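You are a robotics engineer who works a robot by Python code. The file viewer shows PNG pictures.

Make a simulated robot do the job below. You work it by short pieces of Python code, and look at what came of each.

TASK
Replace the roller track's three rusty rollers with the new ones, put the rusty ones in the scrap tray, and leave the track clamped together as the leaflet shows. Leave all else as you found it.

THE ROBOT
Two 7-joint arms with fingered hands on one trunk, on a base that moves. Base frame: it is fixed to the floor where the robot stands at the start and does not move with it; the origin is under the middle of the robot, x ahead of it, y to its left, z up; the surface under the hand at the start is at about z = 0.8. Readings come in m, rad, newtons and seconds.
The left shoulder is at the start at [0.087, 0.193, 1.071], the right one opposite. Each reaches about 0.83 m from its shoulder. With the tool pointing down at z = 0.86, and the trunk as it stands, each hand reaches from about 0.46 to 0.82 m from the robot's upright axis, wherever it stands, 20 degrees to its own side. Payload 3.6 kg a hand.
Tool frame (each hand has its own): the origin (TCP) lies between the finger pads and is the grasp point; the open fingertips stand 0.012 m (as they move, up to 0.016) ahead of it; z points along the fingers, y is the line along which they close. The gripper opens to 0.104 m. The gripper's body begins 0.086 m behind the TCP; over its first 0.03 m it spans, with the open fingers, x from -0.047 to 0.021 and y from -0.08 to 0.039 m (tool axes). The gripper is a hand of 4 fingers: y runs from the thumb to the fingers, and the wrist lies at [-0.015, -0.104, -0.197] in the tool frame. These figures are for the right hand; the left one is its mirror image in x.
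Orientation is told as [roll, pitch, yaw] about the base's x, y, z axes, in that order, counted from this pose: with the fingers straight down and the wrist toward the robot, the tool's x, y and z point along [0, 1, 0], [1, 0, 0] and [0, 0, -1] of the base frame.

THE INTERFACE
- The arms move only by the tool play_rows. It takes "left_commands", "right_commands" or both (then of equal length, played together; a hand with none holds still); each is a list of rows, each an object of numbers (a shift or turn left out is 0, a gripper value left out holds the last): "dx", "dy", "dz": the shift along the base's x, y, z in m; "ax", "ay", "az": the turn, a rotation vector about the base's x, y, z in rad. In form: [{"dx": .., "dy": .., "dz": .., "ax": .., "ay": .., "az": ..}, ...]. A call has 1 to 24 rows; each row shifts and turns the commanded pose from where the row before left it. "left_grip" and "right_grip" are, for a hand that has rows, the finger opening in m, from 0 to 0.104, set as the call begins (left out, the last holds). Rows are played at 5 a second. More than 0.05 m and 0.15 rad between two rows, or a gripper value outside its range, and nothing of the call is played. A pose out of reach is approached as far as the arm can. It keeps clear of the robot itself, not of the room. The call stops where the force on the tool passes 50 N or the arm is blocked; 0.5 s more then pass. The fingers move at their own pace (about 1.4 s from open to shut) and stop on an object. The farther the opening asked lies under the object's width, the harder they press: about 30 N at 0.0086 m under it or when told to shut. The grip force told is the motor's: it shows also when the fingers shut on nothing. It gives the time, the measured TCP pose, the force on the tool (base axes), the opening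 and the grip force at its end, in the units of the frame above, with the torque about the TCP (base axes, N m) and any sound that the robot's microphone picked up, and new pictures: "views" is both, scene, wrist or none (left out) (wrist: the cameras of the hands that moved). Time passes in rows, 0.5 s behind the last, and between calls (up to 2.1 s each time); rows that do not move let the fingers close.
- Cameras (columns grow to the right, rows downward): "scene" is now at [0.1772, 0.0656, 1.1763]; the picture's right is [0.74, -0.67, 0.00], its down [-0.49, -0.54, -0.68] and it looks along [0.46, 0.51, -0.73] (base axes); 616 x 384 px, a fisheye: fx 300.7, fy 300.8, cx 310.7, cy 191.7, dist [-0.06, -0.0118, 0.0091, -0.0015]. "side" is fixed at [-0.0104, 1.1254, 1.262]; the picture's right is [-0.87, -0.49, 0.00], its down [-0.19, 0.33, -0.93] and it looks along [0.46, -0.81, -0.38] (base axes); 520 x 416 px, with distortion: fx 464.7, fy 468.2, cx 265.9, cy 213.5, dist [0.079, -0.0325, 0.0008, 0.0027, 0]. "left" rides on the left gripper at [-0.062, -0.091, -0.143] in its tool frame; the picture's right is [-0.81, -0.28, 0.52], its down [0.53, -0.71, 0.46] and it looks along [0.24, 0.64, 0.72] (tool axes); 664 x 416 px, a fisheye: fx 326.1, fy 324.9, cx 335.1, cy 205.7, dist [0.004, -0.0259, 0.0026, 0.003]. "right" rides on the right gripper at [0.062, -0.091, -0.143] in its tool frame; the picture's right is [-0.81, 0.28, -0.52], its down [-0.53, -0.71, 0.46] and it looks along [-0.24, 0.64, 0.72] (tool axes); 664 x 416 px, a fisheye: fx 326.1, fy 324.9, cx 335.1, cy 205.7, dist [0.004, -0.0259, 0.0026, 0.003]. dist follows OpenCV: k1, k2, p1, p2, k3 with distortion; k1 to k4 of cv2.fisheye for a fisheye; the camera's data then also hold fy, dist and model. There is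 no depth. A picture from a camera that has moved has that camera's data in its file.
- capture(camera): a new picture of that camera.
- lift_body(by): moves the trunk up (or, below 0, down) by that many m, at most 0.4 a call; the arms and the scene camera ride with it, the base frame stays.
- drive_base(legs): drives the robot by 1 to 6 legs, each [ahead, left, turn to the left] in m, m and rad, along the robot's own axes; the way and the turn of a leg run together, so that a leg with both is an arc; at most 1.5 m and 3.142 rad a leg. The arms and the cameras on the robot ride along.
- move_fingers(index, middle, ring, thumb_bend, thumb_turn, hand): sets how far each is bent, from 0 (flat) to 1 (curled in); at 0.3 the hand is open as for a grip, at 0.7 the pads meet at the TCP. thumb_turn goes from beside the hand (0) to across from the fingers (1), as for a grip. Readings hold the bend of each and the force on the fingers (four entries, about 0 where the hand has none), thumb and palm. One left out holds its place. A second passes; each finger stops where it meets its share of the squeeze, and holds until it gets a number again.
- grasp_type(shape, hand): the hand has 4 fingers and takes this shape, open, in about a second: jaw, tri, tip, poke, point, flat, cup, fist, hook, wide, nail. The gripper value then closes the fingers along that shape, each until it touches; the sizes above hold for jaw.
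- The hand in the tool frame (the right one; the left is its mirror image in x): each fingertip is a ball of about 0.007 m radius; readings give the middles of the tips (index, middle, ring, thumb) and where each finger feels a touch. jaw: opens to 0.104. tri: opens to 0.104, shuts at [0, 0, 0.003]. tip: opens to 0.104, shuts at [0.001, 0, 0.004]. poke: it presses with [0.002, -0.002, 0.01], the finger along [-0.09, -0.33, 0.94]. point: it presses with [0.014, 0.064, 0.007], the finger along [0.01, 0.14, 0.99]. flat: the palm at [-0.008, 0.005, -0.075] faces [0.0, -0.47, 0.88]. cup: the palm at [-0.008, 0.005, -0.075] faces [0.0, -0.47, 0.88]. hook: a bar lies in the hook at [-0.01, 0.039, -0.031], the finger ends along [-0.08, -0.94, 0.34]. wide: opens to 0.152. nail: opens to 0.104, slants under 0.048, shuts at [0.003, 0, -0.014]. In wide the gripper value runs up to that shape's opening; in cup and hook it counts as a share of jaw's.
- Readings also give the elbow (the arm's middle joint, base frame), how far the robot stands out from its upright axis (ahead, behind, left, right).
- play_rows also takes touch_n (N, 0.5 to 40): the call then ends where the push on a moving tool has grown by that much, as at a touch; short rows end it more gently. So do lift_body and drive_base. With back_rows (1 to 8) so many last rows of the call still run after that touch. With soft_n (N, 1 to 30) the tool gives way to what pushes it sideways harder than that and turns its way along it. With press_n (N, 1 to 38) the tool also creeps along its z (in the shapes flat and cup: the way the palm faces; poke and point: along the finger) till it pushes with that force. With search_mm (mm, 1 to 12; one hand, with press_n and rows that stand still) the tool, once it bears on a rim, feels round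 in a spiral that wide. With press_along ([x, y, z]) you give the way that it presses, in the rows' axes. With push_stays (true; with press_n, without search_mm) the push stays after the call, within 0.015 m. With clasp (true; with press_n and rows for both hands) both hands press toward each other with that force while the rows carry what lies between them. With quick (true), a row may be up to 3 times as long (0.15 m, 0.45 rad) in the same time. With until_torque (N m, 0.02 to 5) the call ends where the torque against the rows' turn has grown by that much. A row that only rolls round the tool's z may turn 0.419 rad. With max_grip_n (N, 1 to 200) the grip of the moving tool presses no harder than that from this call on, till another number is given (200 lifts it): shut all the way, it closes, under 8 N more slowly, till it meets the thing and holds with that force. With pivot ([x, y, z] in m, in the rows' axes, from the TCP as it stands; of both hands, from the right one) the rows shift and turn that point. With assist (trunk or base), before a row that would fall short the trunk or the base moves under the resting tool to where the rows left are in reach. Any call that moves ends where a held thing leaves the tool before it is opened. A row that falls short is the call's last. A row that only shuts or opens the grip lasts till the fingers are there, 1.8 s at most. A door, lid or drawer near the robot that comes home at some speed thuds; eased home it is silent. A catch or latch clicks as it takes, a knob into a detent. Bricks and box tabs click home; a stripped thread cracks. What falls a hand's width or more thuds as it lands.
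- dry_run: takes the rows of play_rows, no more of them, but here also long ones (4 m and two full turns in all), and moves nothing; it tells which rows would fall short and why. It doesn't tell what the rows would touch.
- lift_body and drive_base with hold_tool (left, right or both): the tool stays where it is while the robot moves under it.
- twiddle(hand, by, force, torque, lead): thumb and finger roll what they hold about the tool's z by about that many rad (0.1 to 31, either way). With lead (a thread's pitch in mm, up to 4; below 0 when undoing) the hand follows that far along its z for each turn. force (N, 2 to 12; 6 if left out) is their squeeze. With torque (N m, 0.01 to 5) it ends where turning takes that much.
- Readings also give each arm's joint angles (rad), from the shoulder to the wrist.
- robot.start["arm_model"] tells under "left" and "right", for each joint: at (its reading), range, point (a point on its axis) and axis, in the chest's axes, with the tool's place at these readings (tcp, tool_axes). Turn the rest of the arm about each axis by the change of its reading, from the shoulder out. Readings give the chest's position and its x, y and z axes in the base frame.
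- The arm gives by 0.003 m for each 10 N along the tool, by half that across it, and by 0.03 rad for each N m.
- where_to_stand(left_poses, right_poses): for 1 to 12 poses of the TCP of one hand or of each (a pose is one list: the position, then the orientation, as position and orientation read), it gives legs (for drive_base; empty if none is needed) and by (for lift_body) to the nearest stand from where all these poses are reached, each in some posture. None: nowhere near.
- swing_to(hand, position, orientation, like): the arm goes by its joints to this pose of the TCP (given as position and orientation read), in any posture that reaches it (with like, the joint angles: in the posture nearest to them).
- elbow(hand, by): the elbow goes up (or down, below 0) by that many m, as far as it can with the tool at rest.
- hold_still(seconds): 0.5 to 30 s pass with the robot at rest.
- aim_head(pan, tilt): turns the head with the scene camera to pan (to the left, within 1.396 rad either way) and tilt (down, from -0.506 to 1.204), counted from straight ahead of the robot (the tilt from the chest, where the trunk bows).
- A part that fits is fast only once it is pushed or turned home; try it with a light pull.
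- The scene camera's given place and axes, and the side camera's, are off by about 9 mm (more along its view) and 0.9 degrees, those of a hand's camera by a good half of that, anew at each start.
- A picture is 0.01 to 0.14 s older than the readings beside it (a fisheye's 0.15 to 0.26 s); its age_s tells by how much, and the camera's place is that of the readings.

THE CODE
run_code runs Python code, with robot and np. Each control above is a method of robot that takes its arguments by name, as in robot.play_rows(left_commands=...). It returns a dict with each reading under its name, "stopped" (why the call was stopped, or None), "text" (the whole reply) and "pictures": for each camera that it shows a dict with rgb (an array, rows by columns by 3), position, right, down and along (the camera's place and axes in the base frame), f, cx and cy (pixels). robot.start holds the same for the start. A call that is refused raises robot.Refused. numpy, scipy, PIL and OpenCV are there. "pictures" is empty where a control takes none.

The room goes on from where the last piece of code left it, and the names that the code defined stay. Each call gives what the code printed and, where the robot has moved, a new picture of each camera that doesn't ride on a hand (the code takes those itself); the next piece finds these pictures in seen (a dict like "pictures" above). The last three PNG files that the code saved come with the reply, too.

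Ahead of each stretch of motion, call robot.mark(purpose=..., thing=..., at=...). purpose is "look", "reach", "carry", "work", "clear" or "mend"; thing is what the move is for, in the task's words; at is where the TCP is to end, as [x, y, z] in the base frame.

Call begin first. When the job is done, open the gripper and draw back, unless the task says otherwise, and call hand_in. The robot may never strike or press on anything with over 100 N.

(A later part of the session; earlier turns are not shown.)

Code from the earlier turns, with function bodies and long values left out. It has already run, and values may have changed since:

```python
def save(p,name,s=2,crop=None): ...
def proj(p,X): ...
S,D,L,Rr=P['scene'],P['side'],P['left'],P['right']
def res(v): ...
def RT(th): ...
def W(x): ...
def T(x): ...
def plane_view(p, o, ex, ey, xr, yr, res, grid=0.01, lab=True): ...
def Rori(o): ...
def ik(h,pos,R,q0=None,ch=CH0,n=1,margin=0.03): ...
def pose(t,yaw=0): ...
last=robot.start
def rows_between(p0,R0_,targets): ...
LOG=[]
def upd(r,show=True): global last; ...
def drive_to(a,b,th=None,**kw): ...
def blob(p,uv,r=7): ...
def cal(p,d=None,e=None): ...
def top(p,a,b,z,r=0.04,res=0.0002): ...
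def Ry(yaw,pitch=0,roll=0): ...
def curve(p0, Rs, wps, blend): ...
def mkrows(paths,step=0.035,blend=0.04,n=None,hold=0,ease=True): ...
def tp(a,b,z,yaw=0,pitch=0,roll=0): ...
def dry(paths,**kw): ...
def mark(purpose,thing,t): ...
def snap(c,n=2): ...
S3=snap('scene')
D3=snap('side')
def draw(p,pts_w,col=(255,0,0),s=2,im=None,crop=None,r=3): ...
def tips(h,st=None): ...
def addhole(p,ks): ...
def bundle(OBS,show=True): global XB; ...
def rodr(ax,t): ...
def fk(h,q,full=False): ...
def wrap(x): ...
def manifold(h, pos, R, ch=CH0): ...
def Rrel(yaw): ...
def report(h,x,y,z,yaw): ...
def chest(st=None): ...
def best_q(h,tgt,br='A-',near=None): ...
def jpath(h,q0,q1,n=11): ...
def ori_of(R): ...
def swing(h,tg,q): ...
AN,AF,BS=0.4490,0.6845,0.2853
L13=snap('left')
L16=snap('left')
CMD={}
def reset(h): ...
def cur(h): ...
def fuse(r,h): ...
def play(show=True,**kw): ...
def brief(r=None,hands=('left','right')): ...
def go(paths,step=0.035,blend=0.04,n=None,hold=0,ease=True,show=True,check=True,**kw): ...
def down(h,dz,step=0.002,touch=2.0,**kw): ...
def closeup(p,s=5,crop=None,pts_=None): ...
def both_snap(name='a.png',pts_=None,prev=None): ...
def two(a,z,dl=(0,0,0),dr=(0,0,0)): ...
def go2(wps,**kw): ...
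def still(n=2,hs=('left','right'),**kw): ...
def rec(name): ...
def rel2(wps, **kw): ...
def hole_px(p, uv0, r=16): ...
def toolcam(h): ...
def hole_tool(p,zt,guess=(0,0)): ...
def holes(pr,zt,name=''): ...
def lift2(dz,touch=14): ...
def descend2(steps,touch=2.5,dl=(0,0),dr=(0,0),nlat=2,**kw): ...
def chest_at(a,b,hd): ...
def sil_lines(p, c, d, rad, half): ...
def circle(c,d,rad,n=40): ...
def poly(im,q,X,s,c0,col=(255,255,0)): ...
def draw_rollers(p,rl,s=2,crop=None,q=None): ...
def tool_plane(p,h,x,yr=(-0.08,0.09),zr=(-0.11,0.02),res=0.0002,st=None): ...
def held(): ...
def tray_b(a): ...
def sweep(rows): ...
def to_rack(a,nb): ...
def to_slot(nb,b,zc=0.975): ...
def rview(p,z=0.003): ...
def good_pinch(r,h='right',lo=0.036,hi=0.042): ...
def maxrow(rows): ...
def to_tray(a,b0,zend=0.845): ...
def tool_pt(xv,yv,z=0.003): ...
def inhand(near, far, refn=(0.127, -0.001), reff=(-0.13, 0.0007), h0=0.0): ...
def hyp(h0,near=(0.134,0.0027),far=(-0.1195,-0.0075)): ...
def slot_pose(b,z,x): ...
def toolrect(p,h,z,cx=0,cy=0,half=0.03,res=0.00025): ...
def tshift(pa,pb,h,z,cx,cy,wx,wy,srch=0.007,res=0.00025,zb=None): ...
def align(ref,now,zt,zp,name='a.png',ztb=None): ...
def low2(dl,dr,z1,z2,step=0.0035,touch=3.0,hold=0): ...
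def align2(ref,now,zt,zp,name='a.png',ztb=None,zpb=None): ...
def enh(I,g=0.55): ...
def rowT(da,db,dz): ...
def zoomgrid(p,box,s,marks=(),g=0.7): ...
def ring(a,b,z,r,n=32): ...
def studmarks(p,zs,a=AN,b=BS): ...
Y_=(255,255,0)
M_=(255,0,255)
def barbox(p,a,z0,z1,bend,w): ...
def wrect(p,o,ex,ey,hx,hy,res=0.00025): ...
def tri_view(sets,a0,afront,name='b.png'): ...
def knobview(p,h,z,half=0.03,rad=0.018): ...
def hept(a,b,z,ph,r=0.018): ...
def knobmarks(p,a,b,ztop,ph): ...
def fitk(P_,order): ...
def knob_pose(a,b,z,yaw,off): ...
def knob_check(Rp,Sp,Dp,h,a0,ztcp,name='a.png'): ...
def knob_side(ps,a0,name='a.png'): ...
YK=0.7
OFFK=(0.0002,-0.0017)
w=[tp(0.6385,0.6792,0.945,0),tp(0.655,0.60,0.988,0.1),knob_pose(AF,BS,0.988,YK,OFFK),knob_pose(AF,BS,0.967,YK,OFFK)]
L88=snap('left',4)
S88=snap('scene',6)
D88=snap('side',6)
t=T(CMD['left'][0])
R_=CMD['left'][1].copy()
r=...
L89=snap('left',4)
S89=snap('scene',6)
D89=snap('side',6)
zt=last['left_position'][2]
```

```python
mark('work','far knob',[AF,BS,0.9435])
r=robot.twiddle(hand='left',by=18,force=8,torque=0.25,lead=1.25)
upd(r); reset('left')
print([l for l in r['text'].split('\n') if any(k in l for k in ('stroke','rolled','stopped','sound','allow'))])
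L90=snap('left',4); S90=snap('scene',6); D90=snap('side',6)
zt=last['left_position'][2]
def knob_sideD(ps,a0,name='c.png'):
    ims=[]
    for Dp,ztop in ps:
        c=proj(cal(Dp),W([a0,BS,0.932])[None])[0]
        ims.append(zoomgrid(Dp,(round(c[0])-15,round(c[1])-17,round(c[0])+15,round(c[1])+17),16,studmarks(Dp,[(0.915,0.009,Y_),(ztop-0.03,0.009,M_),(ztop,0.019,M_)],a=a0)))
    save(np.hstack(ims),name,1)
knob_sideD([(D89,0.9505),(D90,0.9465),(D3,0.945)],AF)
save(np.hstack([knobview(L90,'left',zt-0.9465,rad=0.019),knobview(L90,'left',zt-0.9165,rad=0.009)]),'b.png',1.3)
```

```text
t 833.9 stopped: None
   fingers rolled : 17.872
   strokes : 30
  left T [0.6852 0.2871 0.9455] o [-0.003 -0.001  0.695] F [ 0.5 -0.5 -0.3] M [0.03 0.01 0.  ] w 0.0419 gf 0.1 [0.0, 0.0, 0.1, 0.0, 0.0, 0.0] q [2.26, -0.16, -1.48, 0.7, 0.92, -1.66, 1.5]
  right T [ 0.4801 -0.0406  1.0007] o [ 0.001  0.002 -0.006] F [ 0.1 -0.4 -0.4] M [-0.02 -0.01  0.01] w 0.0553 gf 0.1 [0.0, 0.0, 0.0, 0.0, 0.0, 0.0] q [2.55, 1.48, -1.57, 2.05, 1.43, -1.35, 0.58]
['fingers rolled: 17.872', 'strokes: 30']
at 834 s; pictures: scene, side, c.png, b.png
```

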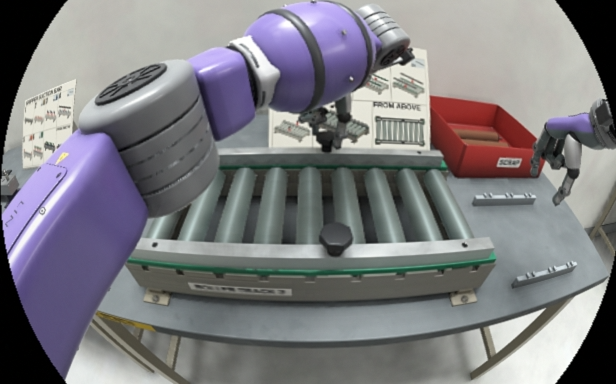

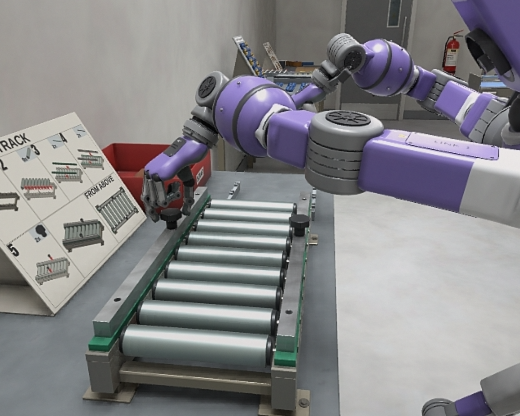

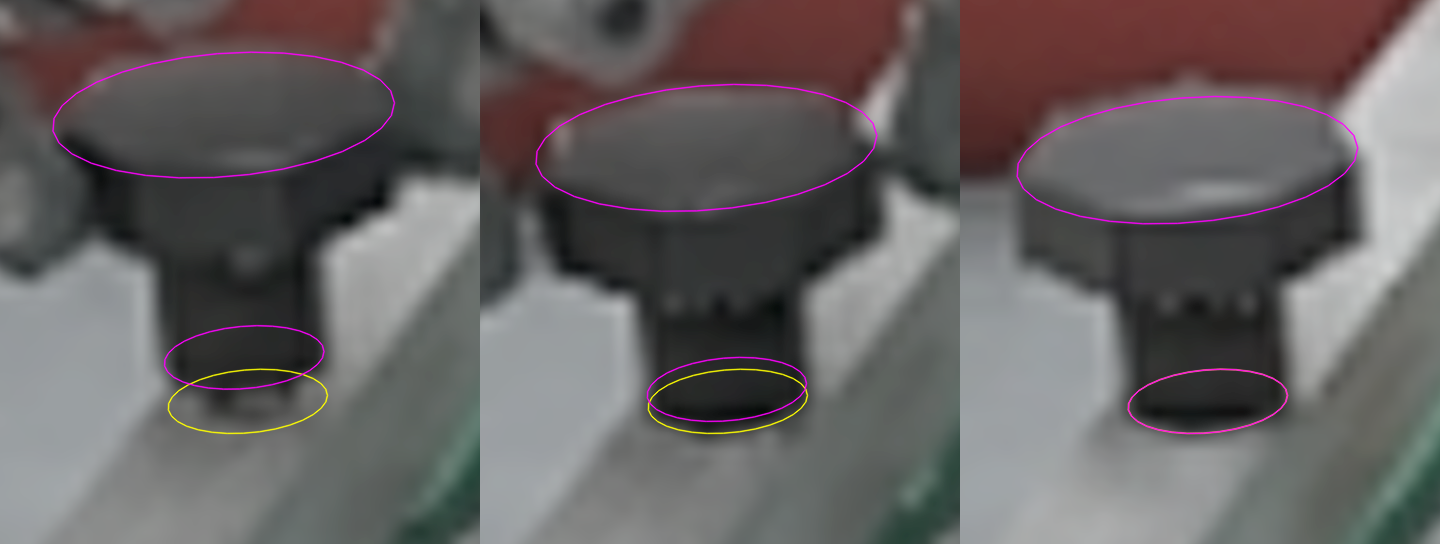

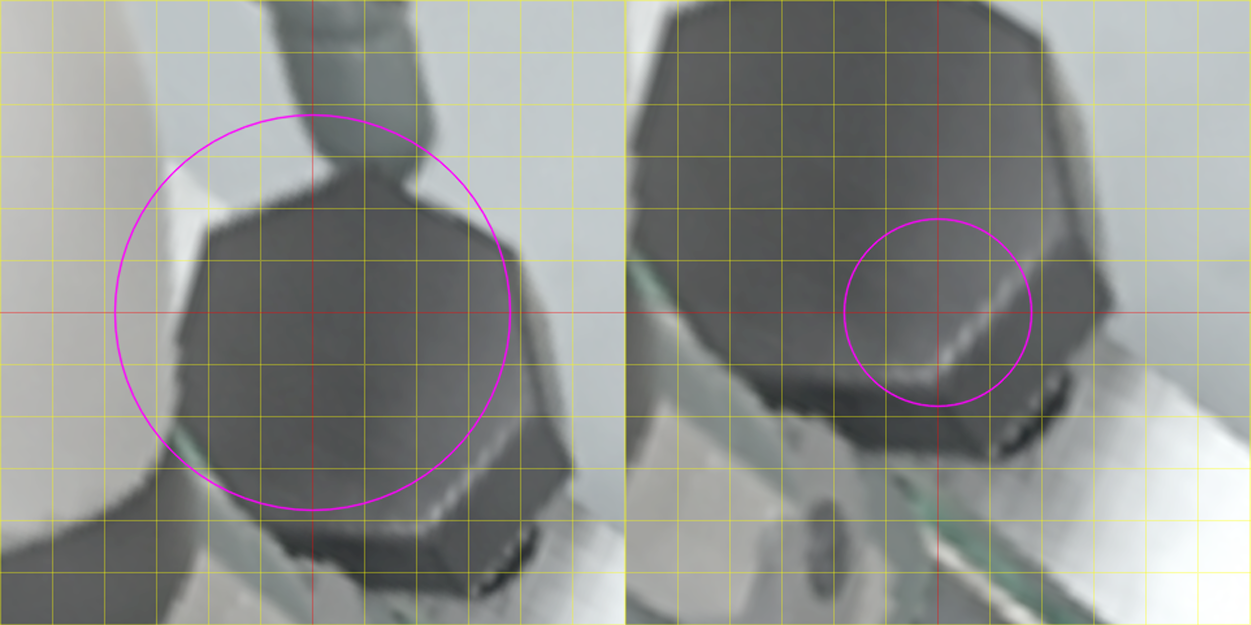

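```python
r=robot.twiddle(hand='left',by=5,force=12,lead=1.25)
upd(r); reset('left')
print([l for l in r['text'].split('\n') if any(k in l for k in ('stroke','rolled','stopped','sound','allow'))])
L91=snap('left',4); S91=snap('scene',6); D91=snap('side',6)
zt=last['left_position'][2]
knob_sideD([(D90,0.945),(D91,0.945),(D3,0.945)],AF)
save(np.hstack([knobview(L91,'left',zt-0.945,rad=0.019),knobview(L13,'left',-0.002,rad=0.019)]),'b.png',1.3)
```

```text
t 884.9 stopped: it turns too hard, or the strokes slip, at about 0.45 N m
   fingers rolled : 4.189
   strokes : 12
  left T [0.6864 0.29   0.9487] o [ 0.013  0.001 -0.38 ] F [-0.5  0.5  0.1] M [-0.02  0.01  0.02] w 0.0419 gf 0.1 [0.0, 0.0, 0.0, 0.0, 0.0, 0.1] q [2.14, 0.19, -1.27, 1.12, 1.08, -1.27, 0.54]
  right T [ 0.4801 -0.0406  1.0007] o [ 0.001  0.002 -0.006] F [ 0.1  0.1 -0.1] M [-0.02  0.04  0.01] w 0.0553 gf 0.1 [0.1, 0.0, 0.0, 0.0, 0.1, 0.1] q [2.55, 1.48, -1.57, 2.05, 1.43, -1.35, 0.58]
['fingers rolled: 4.189', 'strokes: 12', 'stopped: it turns too hard, or the strokes slip, at about 0.45 N m']
at 885 s; pictures: scene, side, c.png, b.png
```

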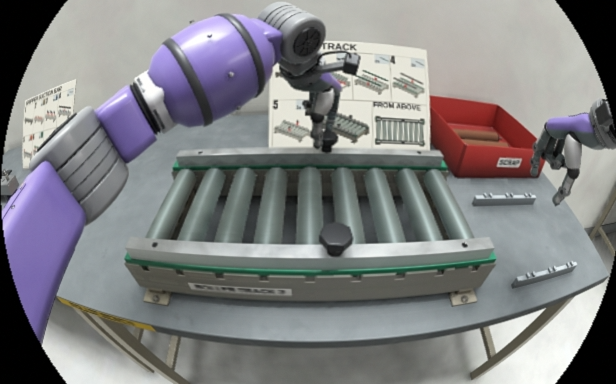

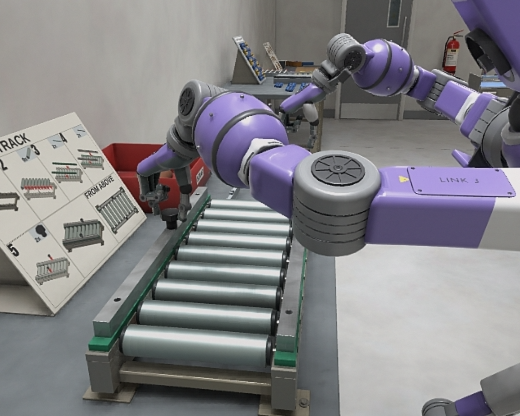

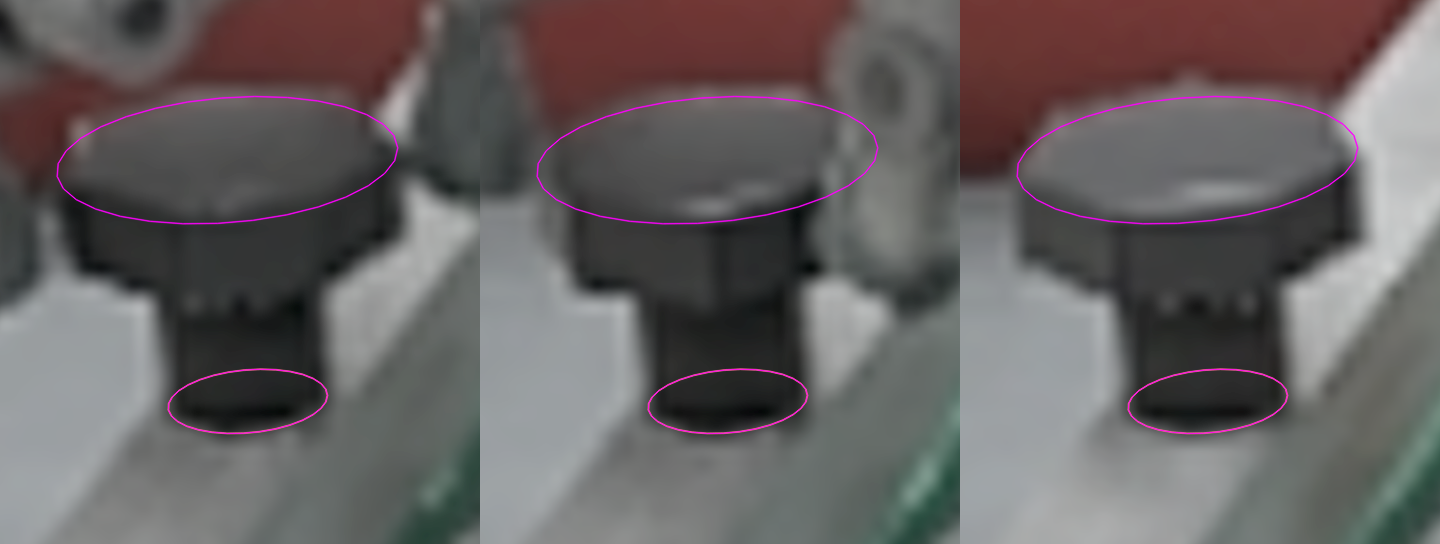

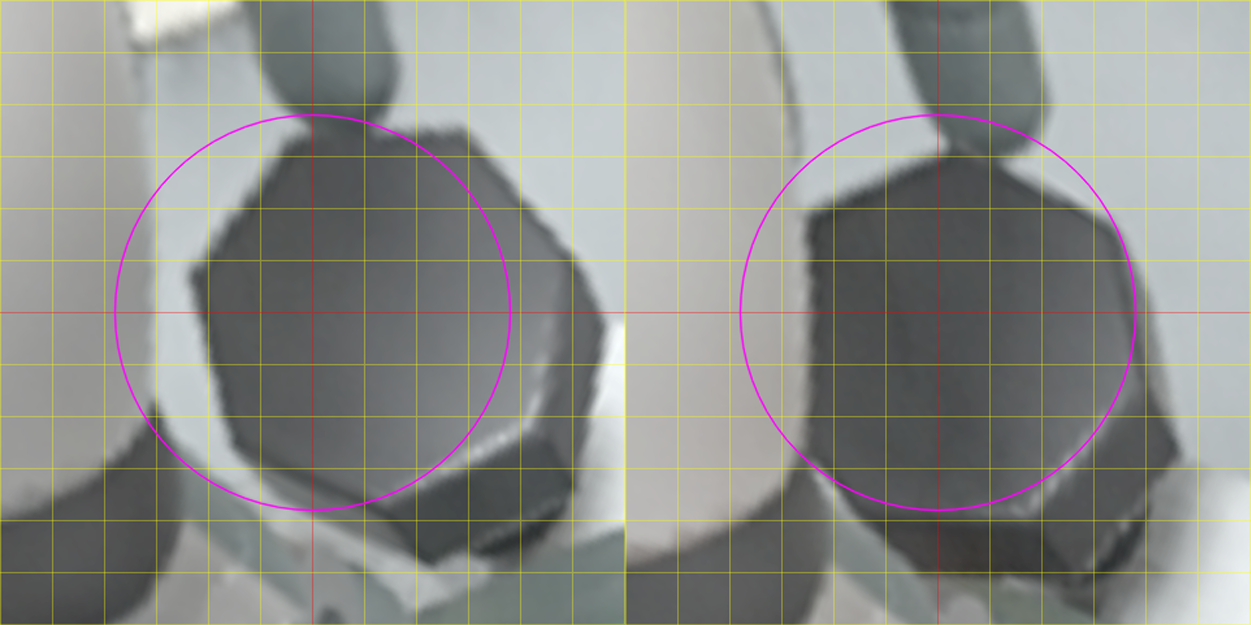

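```python
r=go({'left':[tp(0.6858,0.2852,0.9437,-0.36)]},n=2)
r=still(2,['left'],left_grip=0.0,max_grip_n=30)
L92=snap('left',3)
rows=[dict(az=-0.05)]*17
print(robot.dry_run(left_commands=rows)['text'].split('\n')[0][:200])
t_=r.get('left_touch')
if t_ and t_[0] and t_[3] and abs(t_[0][0])<0.004 and abs(t_[3][0])<0.004:
    r=play(left_commands=rows,until_torque=0.76)
    print([l for l in r['text'].split('\n') if any(k in l for k in ('stopped','sound','left_fingertips','left_wrist'))])
L93=snap('left',4); D93=snap('side',6)
save(np.hstack([knobview(L92,'left',-0.0013,rad=0.019),knobview(L93,'left',-0.0013,rad=0.019)]),'b.png',1.3)
knob_sideD([(D91,0.945),(D93,0.945),(D3,0.945)],AF)
```

```text
left cmd [0.6857 0.2848 0.9437] meas-cmd mm [-0.3 -0.8  0. ] rot [ 0.002 -0.005  0.001]
t 885.7 stopped: None
  left T [0.6855 0.2844 0.9437] o [ 0.004 -0.004 -0.359] F [-0.1  0.1 -0.4] M [0.   0.01 0.  ] w 0.0419 gf 0.1 [0.1, 0.0, 0.0, 0.0, 0.0, 0.0] q [2.13, 0.19, -1.27, 1.13, 1.06, -1.26, 0.58]
  left cmd [0.6857 0.2848 0.9437] meas-cmd mm [ 0.7  0.5 -0.1] rot [ 0.002 -0.001  0.005]
t 887.2 stopped: None
   left_touch : [[-0.001, 0.0201, 0.0043], None, None, [-0.0012, -0.0186, 0.0028]]
  left T [0.6863 0.2853 0.9436] o [ 0.004 -0.002 -0.355] F [0.1 1.  0.1] M [ 0.05 -0.02  0.03] w 0.0281 gf 30.0 [27.4, 0.1, 0.2, 0.0, 28.7, 0.0] q [2.13, 0.19, -1.28, 1.13, 1.06, -1.27, 0.58]
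every row is in reach
  left cmd [0.6857 0.2848 0.9437] meas-cmd mm [-0.5 -0.9  0.7] rot [0.002 0.001 0.025]
t 893.2 stopped: None
   left_touch : [[0.0005, 0.0206, 0.0041], None, None, [-0.0006, -0.0181, 0.0027]]
  left T [0.6852 0.2839 0.9444] o [ 0.002  0.    -1.185] F [ 0.7 -0.1  1.3] M [-0.06 -0.06  0.7 ] w 0.0283 gf 30.1 [29.3, 0.0, 0.1, 0.0, 28.7, 0.1] q [2.12, 0.05, -1.05, 0.62, 1.51, -1.32, -0.68]
['left_wrist_torque: [-0.03, -0.08, 0.7]', 'left_fingertips: [[-0.0004, 0.0242, 0.0036], [0.0081, -0.0015, -0.0588], [0.0248, -0.0038, -0.0653], [-0.0011, -0.0233, 0.0033]]']
at 893 s; pictures: scene, side, b.png, c.png
```

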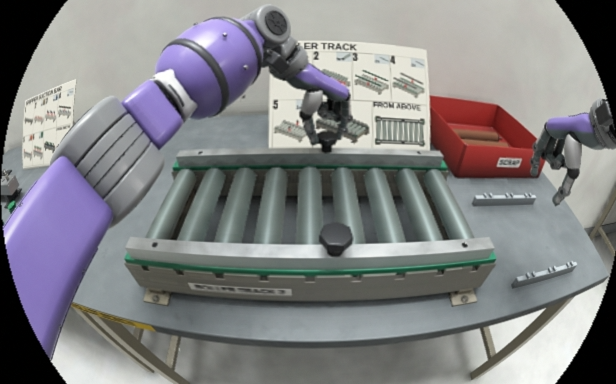

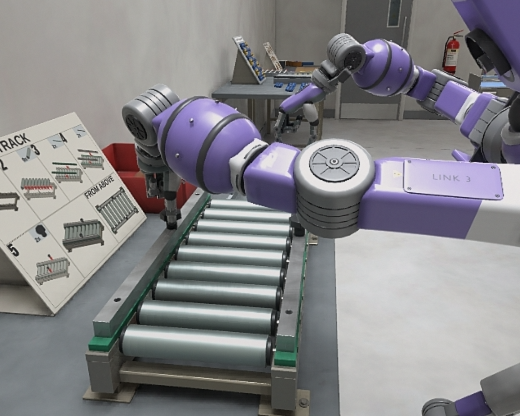

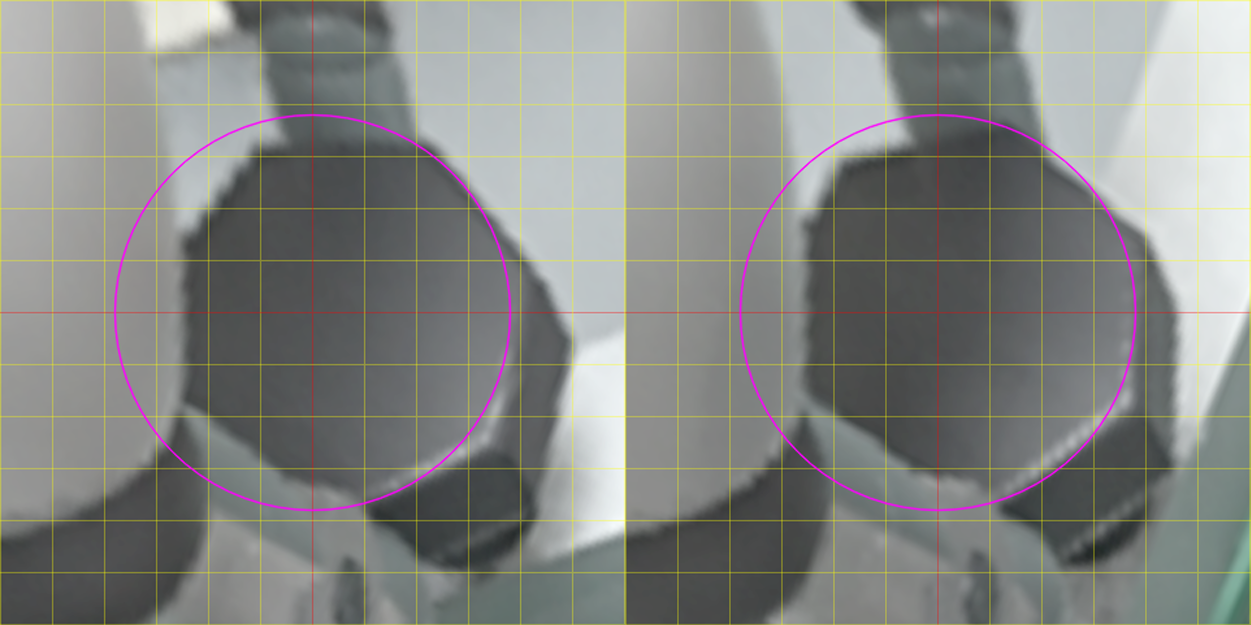

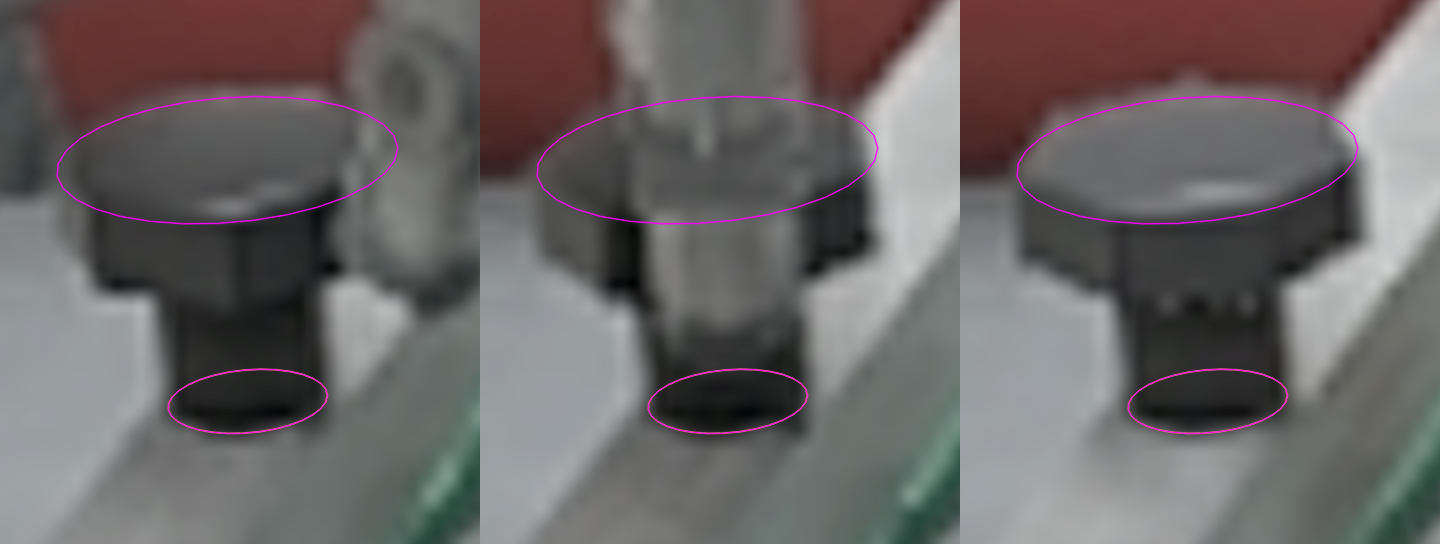

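```python
mark('clear','far knob',[0.48,0.68,1.02])
r=still(2,['left'],left_grip=0.056)
tl_=T(CMD['left'][0])
w=[tp(tl_[0],tl_[1],0.995,-1.19),tp(0.60,0.45,1.02,-0.6),tp(0.48,0.68,1.02,0.0)]
r=go({'left':w},step=0.028,blend=0.03,hold=1)
S94=snap('scene',6); D94=snap('side',6); L94=snap('left',3); R94=snap('right',3)
save(S94,'a.png',3.2,(100,30,570,320))
save(D94,'b.png',3.5,(0,120,350,416))
save(np.hstack([L94['rgb'],R94['rgb']]),'c.png',1.2)
```

```text
left cmd [0.6854 0.2848 0.9438] meas-cmd mm [-0.6  0.   0.2] rot [0.004 0.004 0.005]
t 895.4 stopped: None
  left T [0.685  0.2848 0.9439] o [ 0.     0.003 -1.205] F [ 0.5 -0.  -0. ] M [-0.03 -0.01  0.02] w 0.0561 gf 0.1 [0.1, 0.0, 0.0, 0.0, 0.0, 0.0] q [2.13, 0.04, -1.04, 0.6, 1.52, -1.33, -0.71]
  left cmd [0.4798 0.6799 1.0197] meas-cmd mm [-0.6 -0.4 -1.2] rot [-0.005 -0.002 -0.001]
t 900.5 stopped: None
  left T [0.4794 0.6796 1.0188] o [-0.005 -0.002 -0.001] F [ 0.7  0.1 -0.3] M [0.   0.   0.02] w 0.0561 gf 0.2 [0.0, 0.0, 0.0, 0.0, 0.1, 0.1] q [2.08, 1.47, -1.0, 2.02, 1.44, -1.46, 0.55]
at 901 s; pictures: scene, side, a.png, b.png, c.png
```

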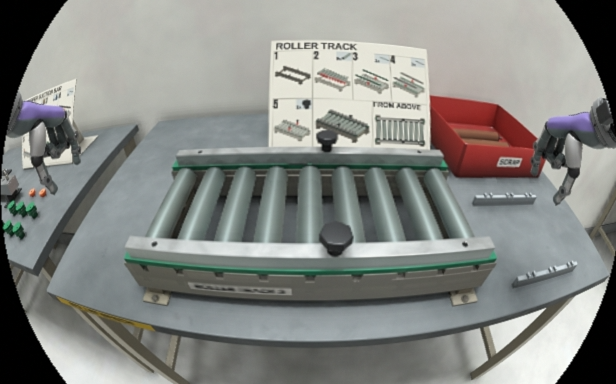

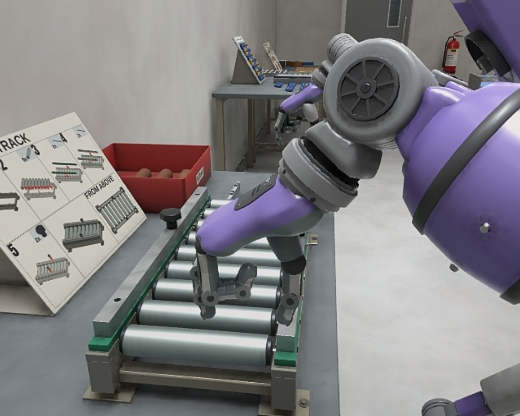

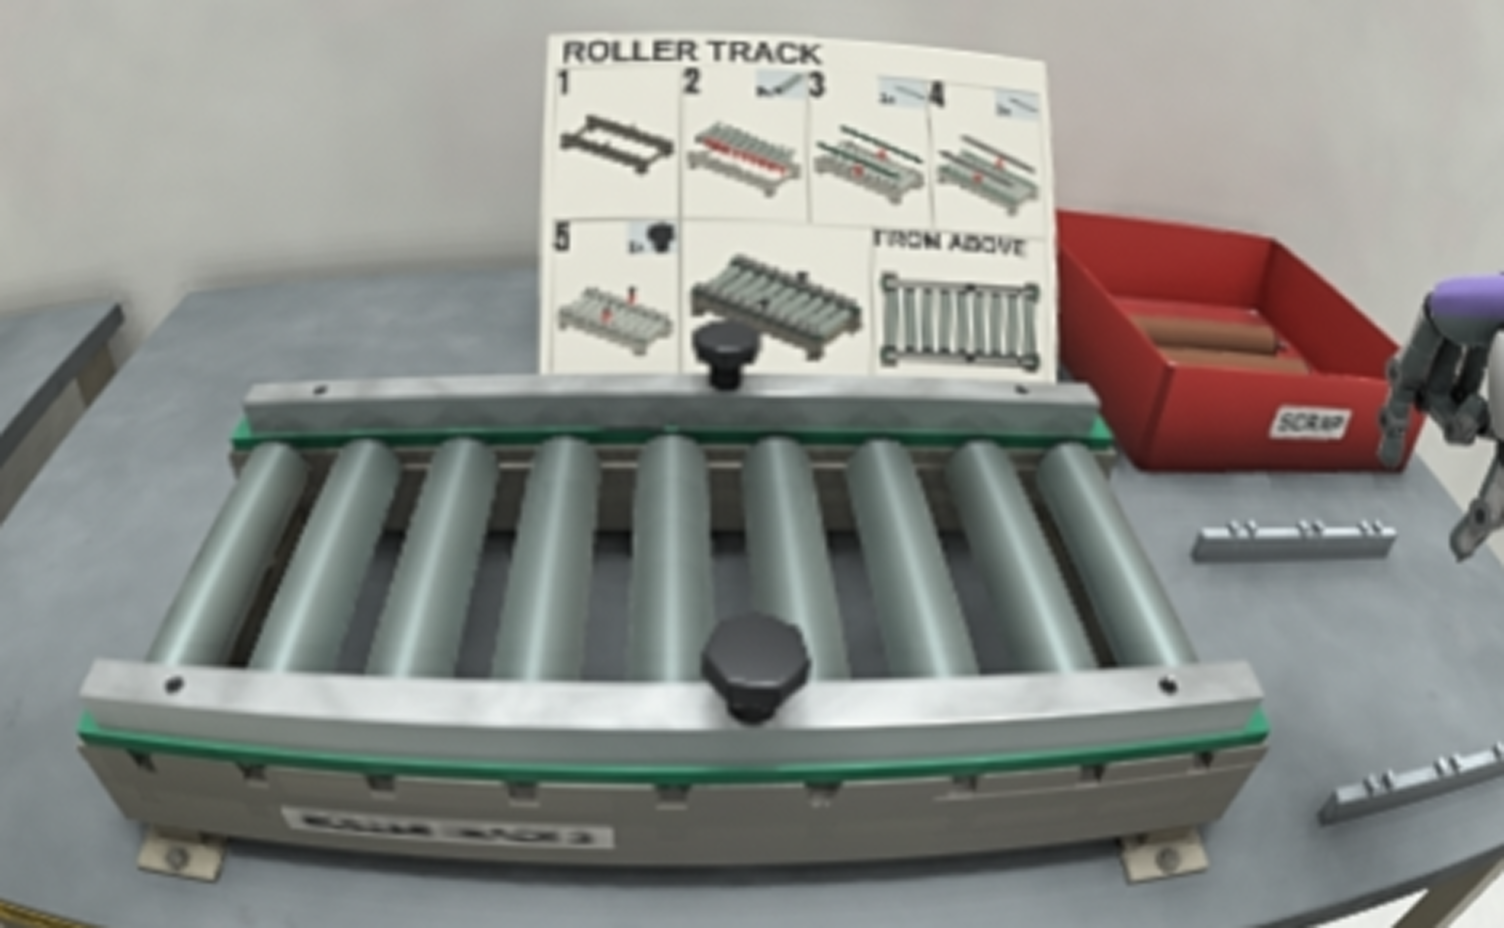

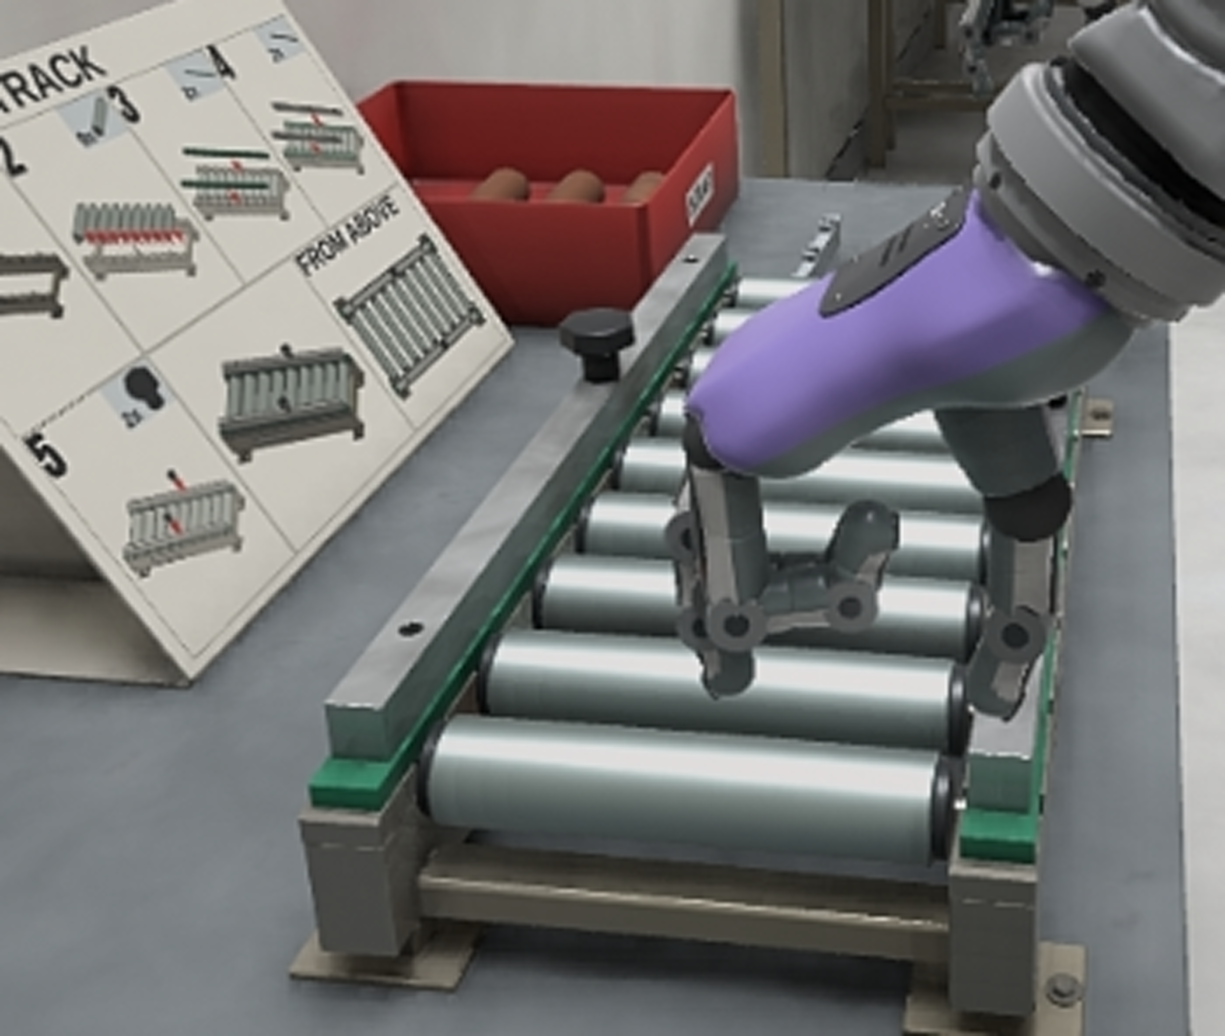

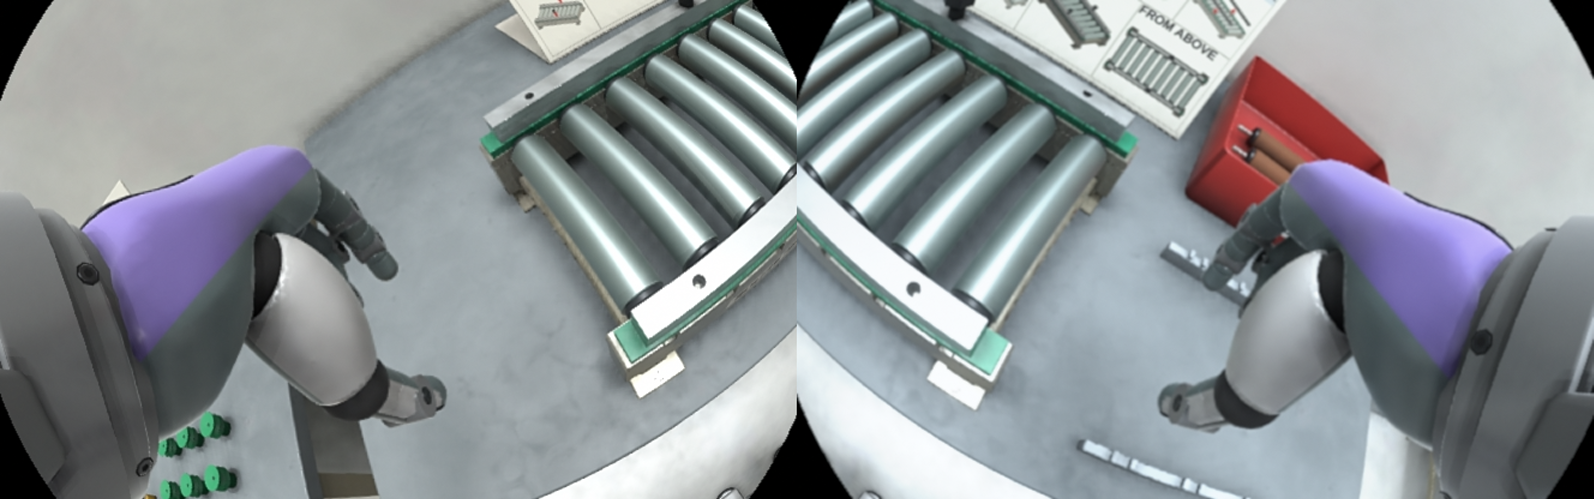

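```python
D0=robot.start['pictures']['side'] if 'side' in robot.start.get('pictures',{}) else D
save(np.vstack([np.hstack([D0['rgb'][60:416,0:360],D94['rgb'][60:416,0:360]])]),'a.png',2.1)
save(np.vstack([S3['rgb'][20:330],S94['rgb'][20:330]]),'b.png',2)
print([(e.get('clock'),[l for l in e['text'].split('\n') if 'sound' in l.lower() or 'thud' in l or 'crack' in l]) for e in LOG if isinstance(e,dict) and any(k in e.get('text','').lower() for k in ('sound','thud','crack'))])
print(max(np.linalg.norm(e[h+'_force']) for e in LOG for h in ('left','right') if isinstance(e,dict) and h+'_force' in e))
```

```text
[]
4.149698784249286
at 901 s; pictures: a.png, b.png
```

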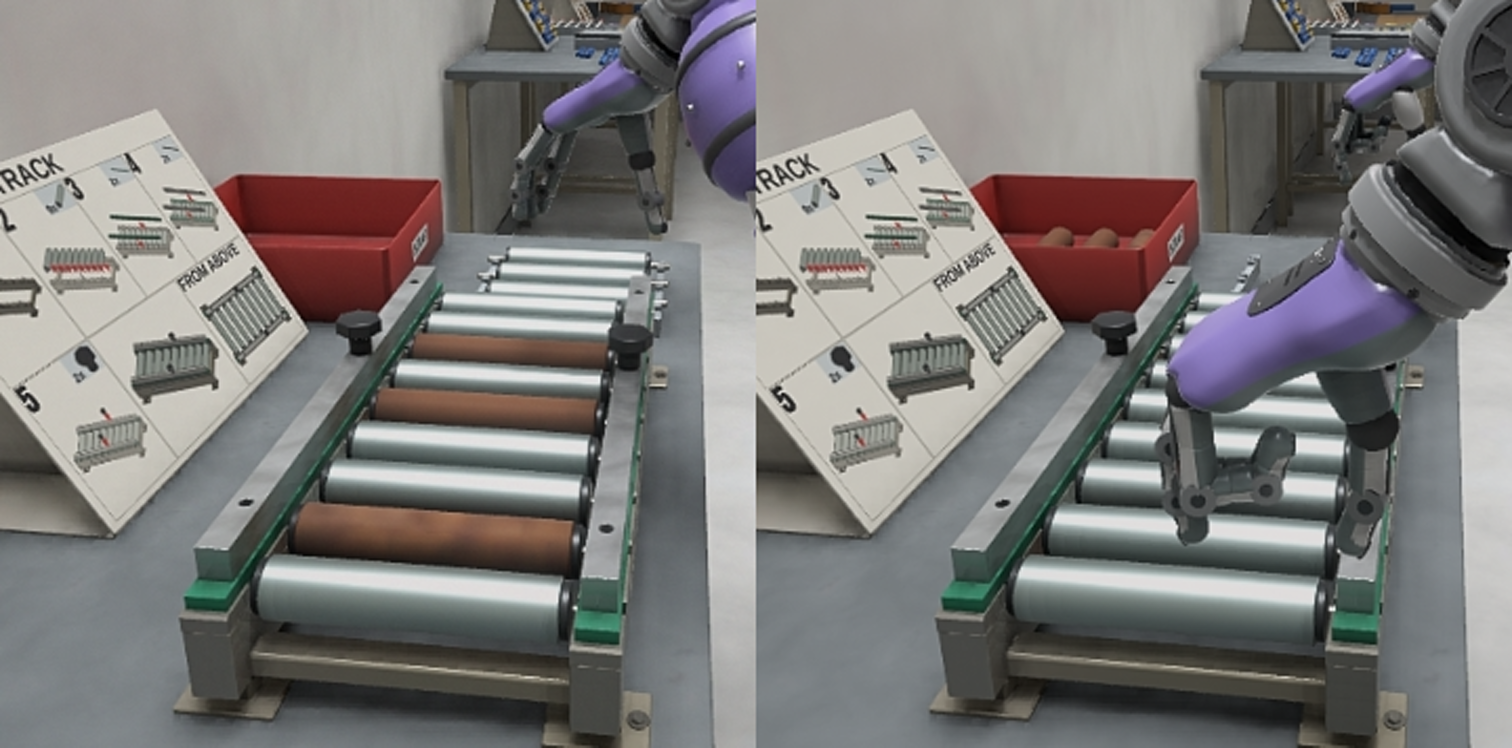

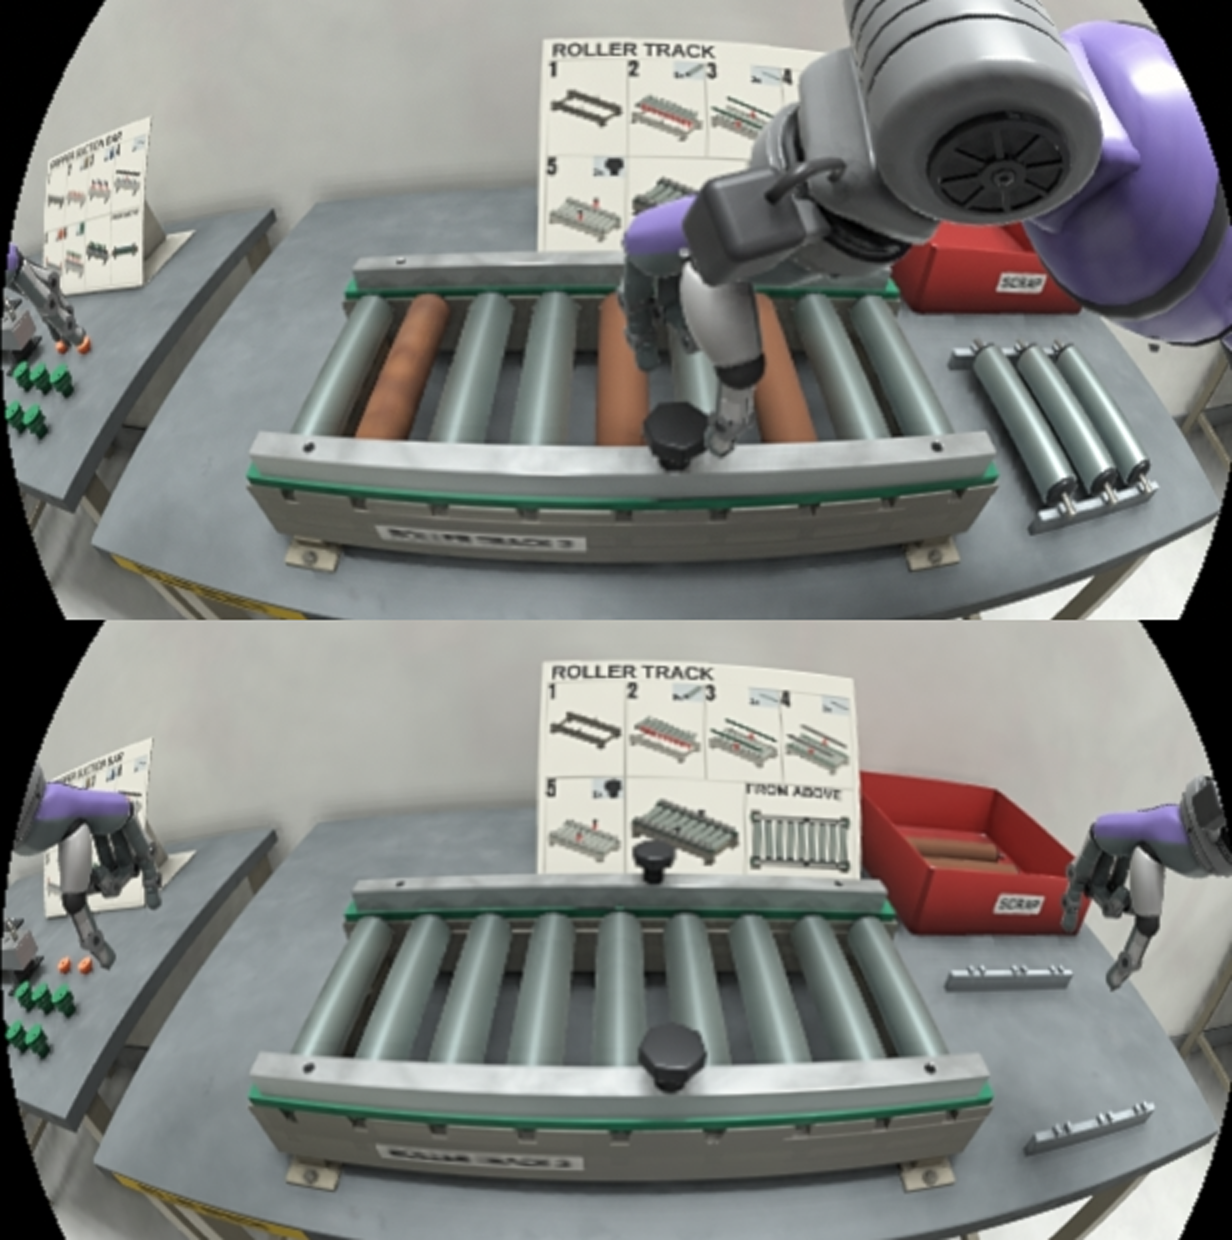

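Request:
hand_in()

```text
Handed in.
```

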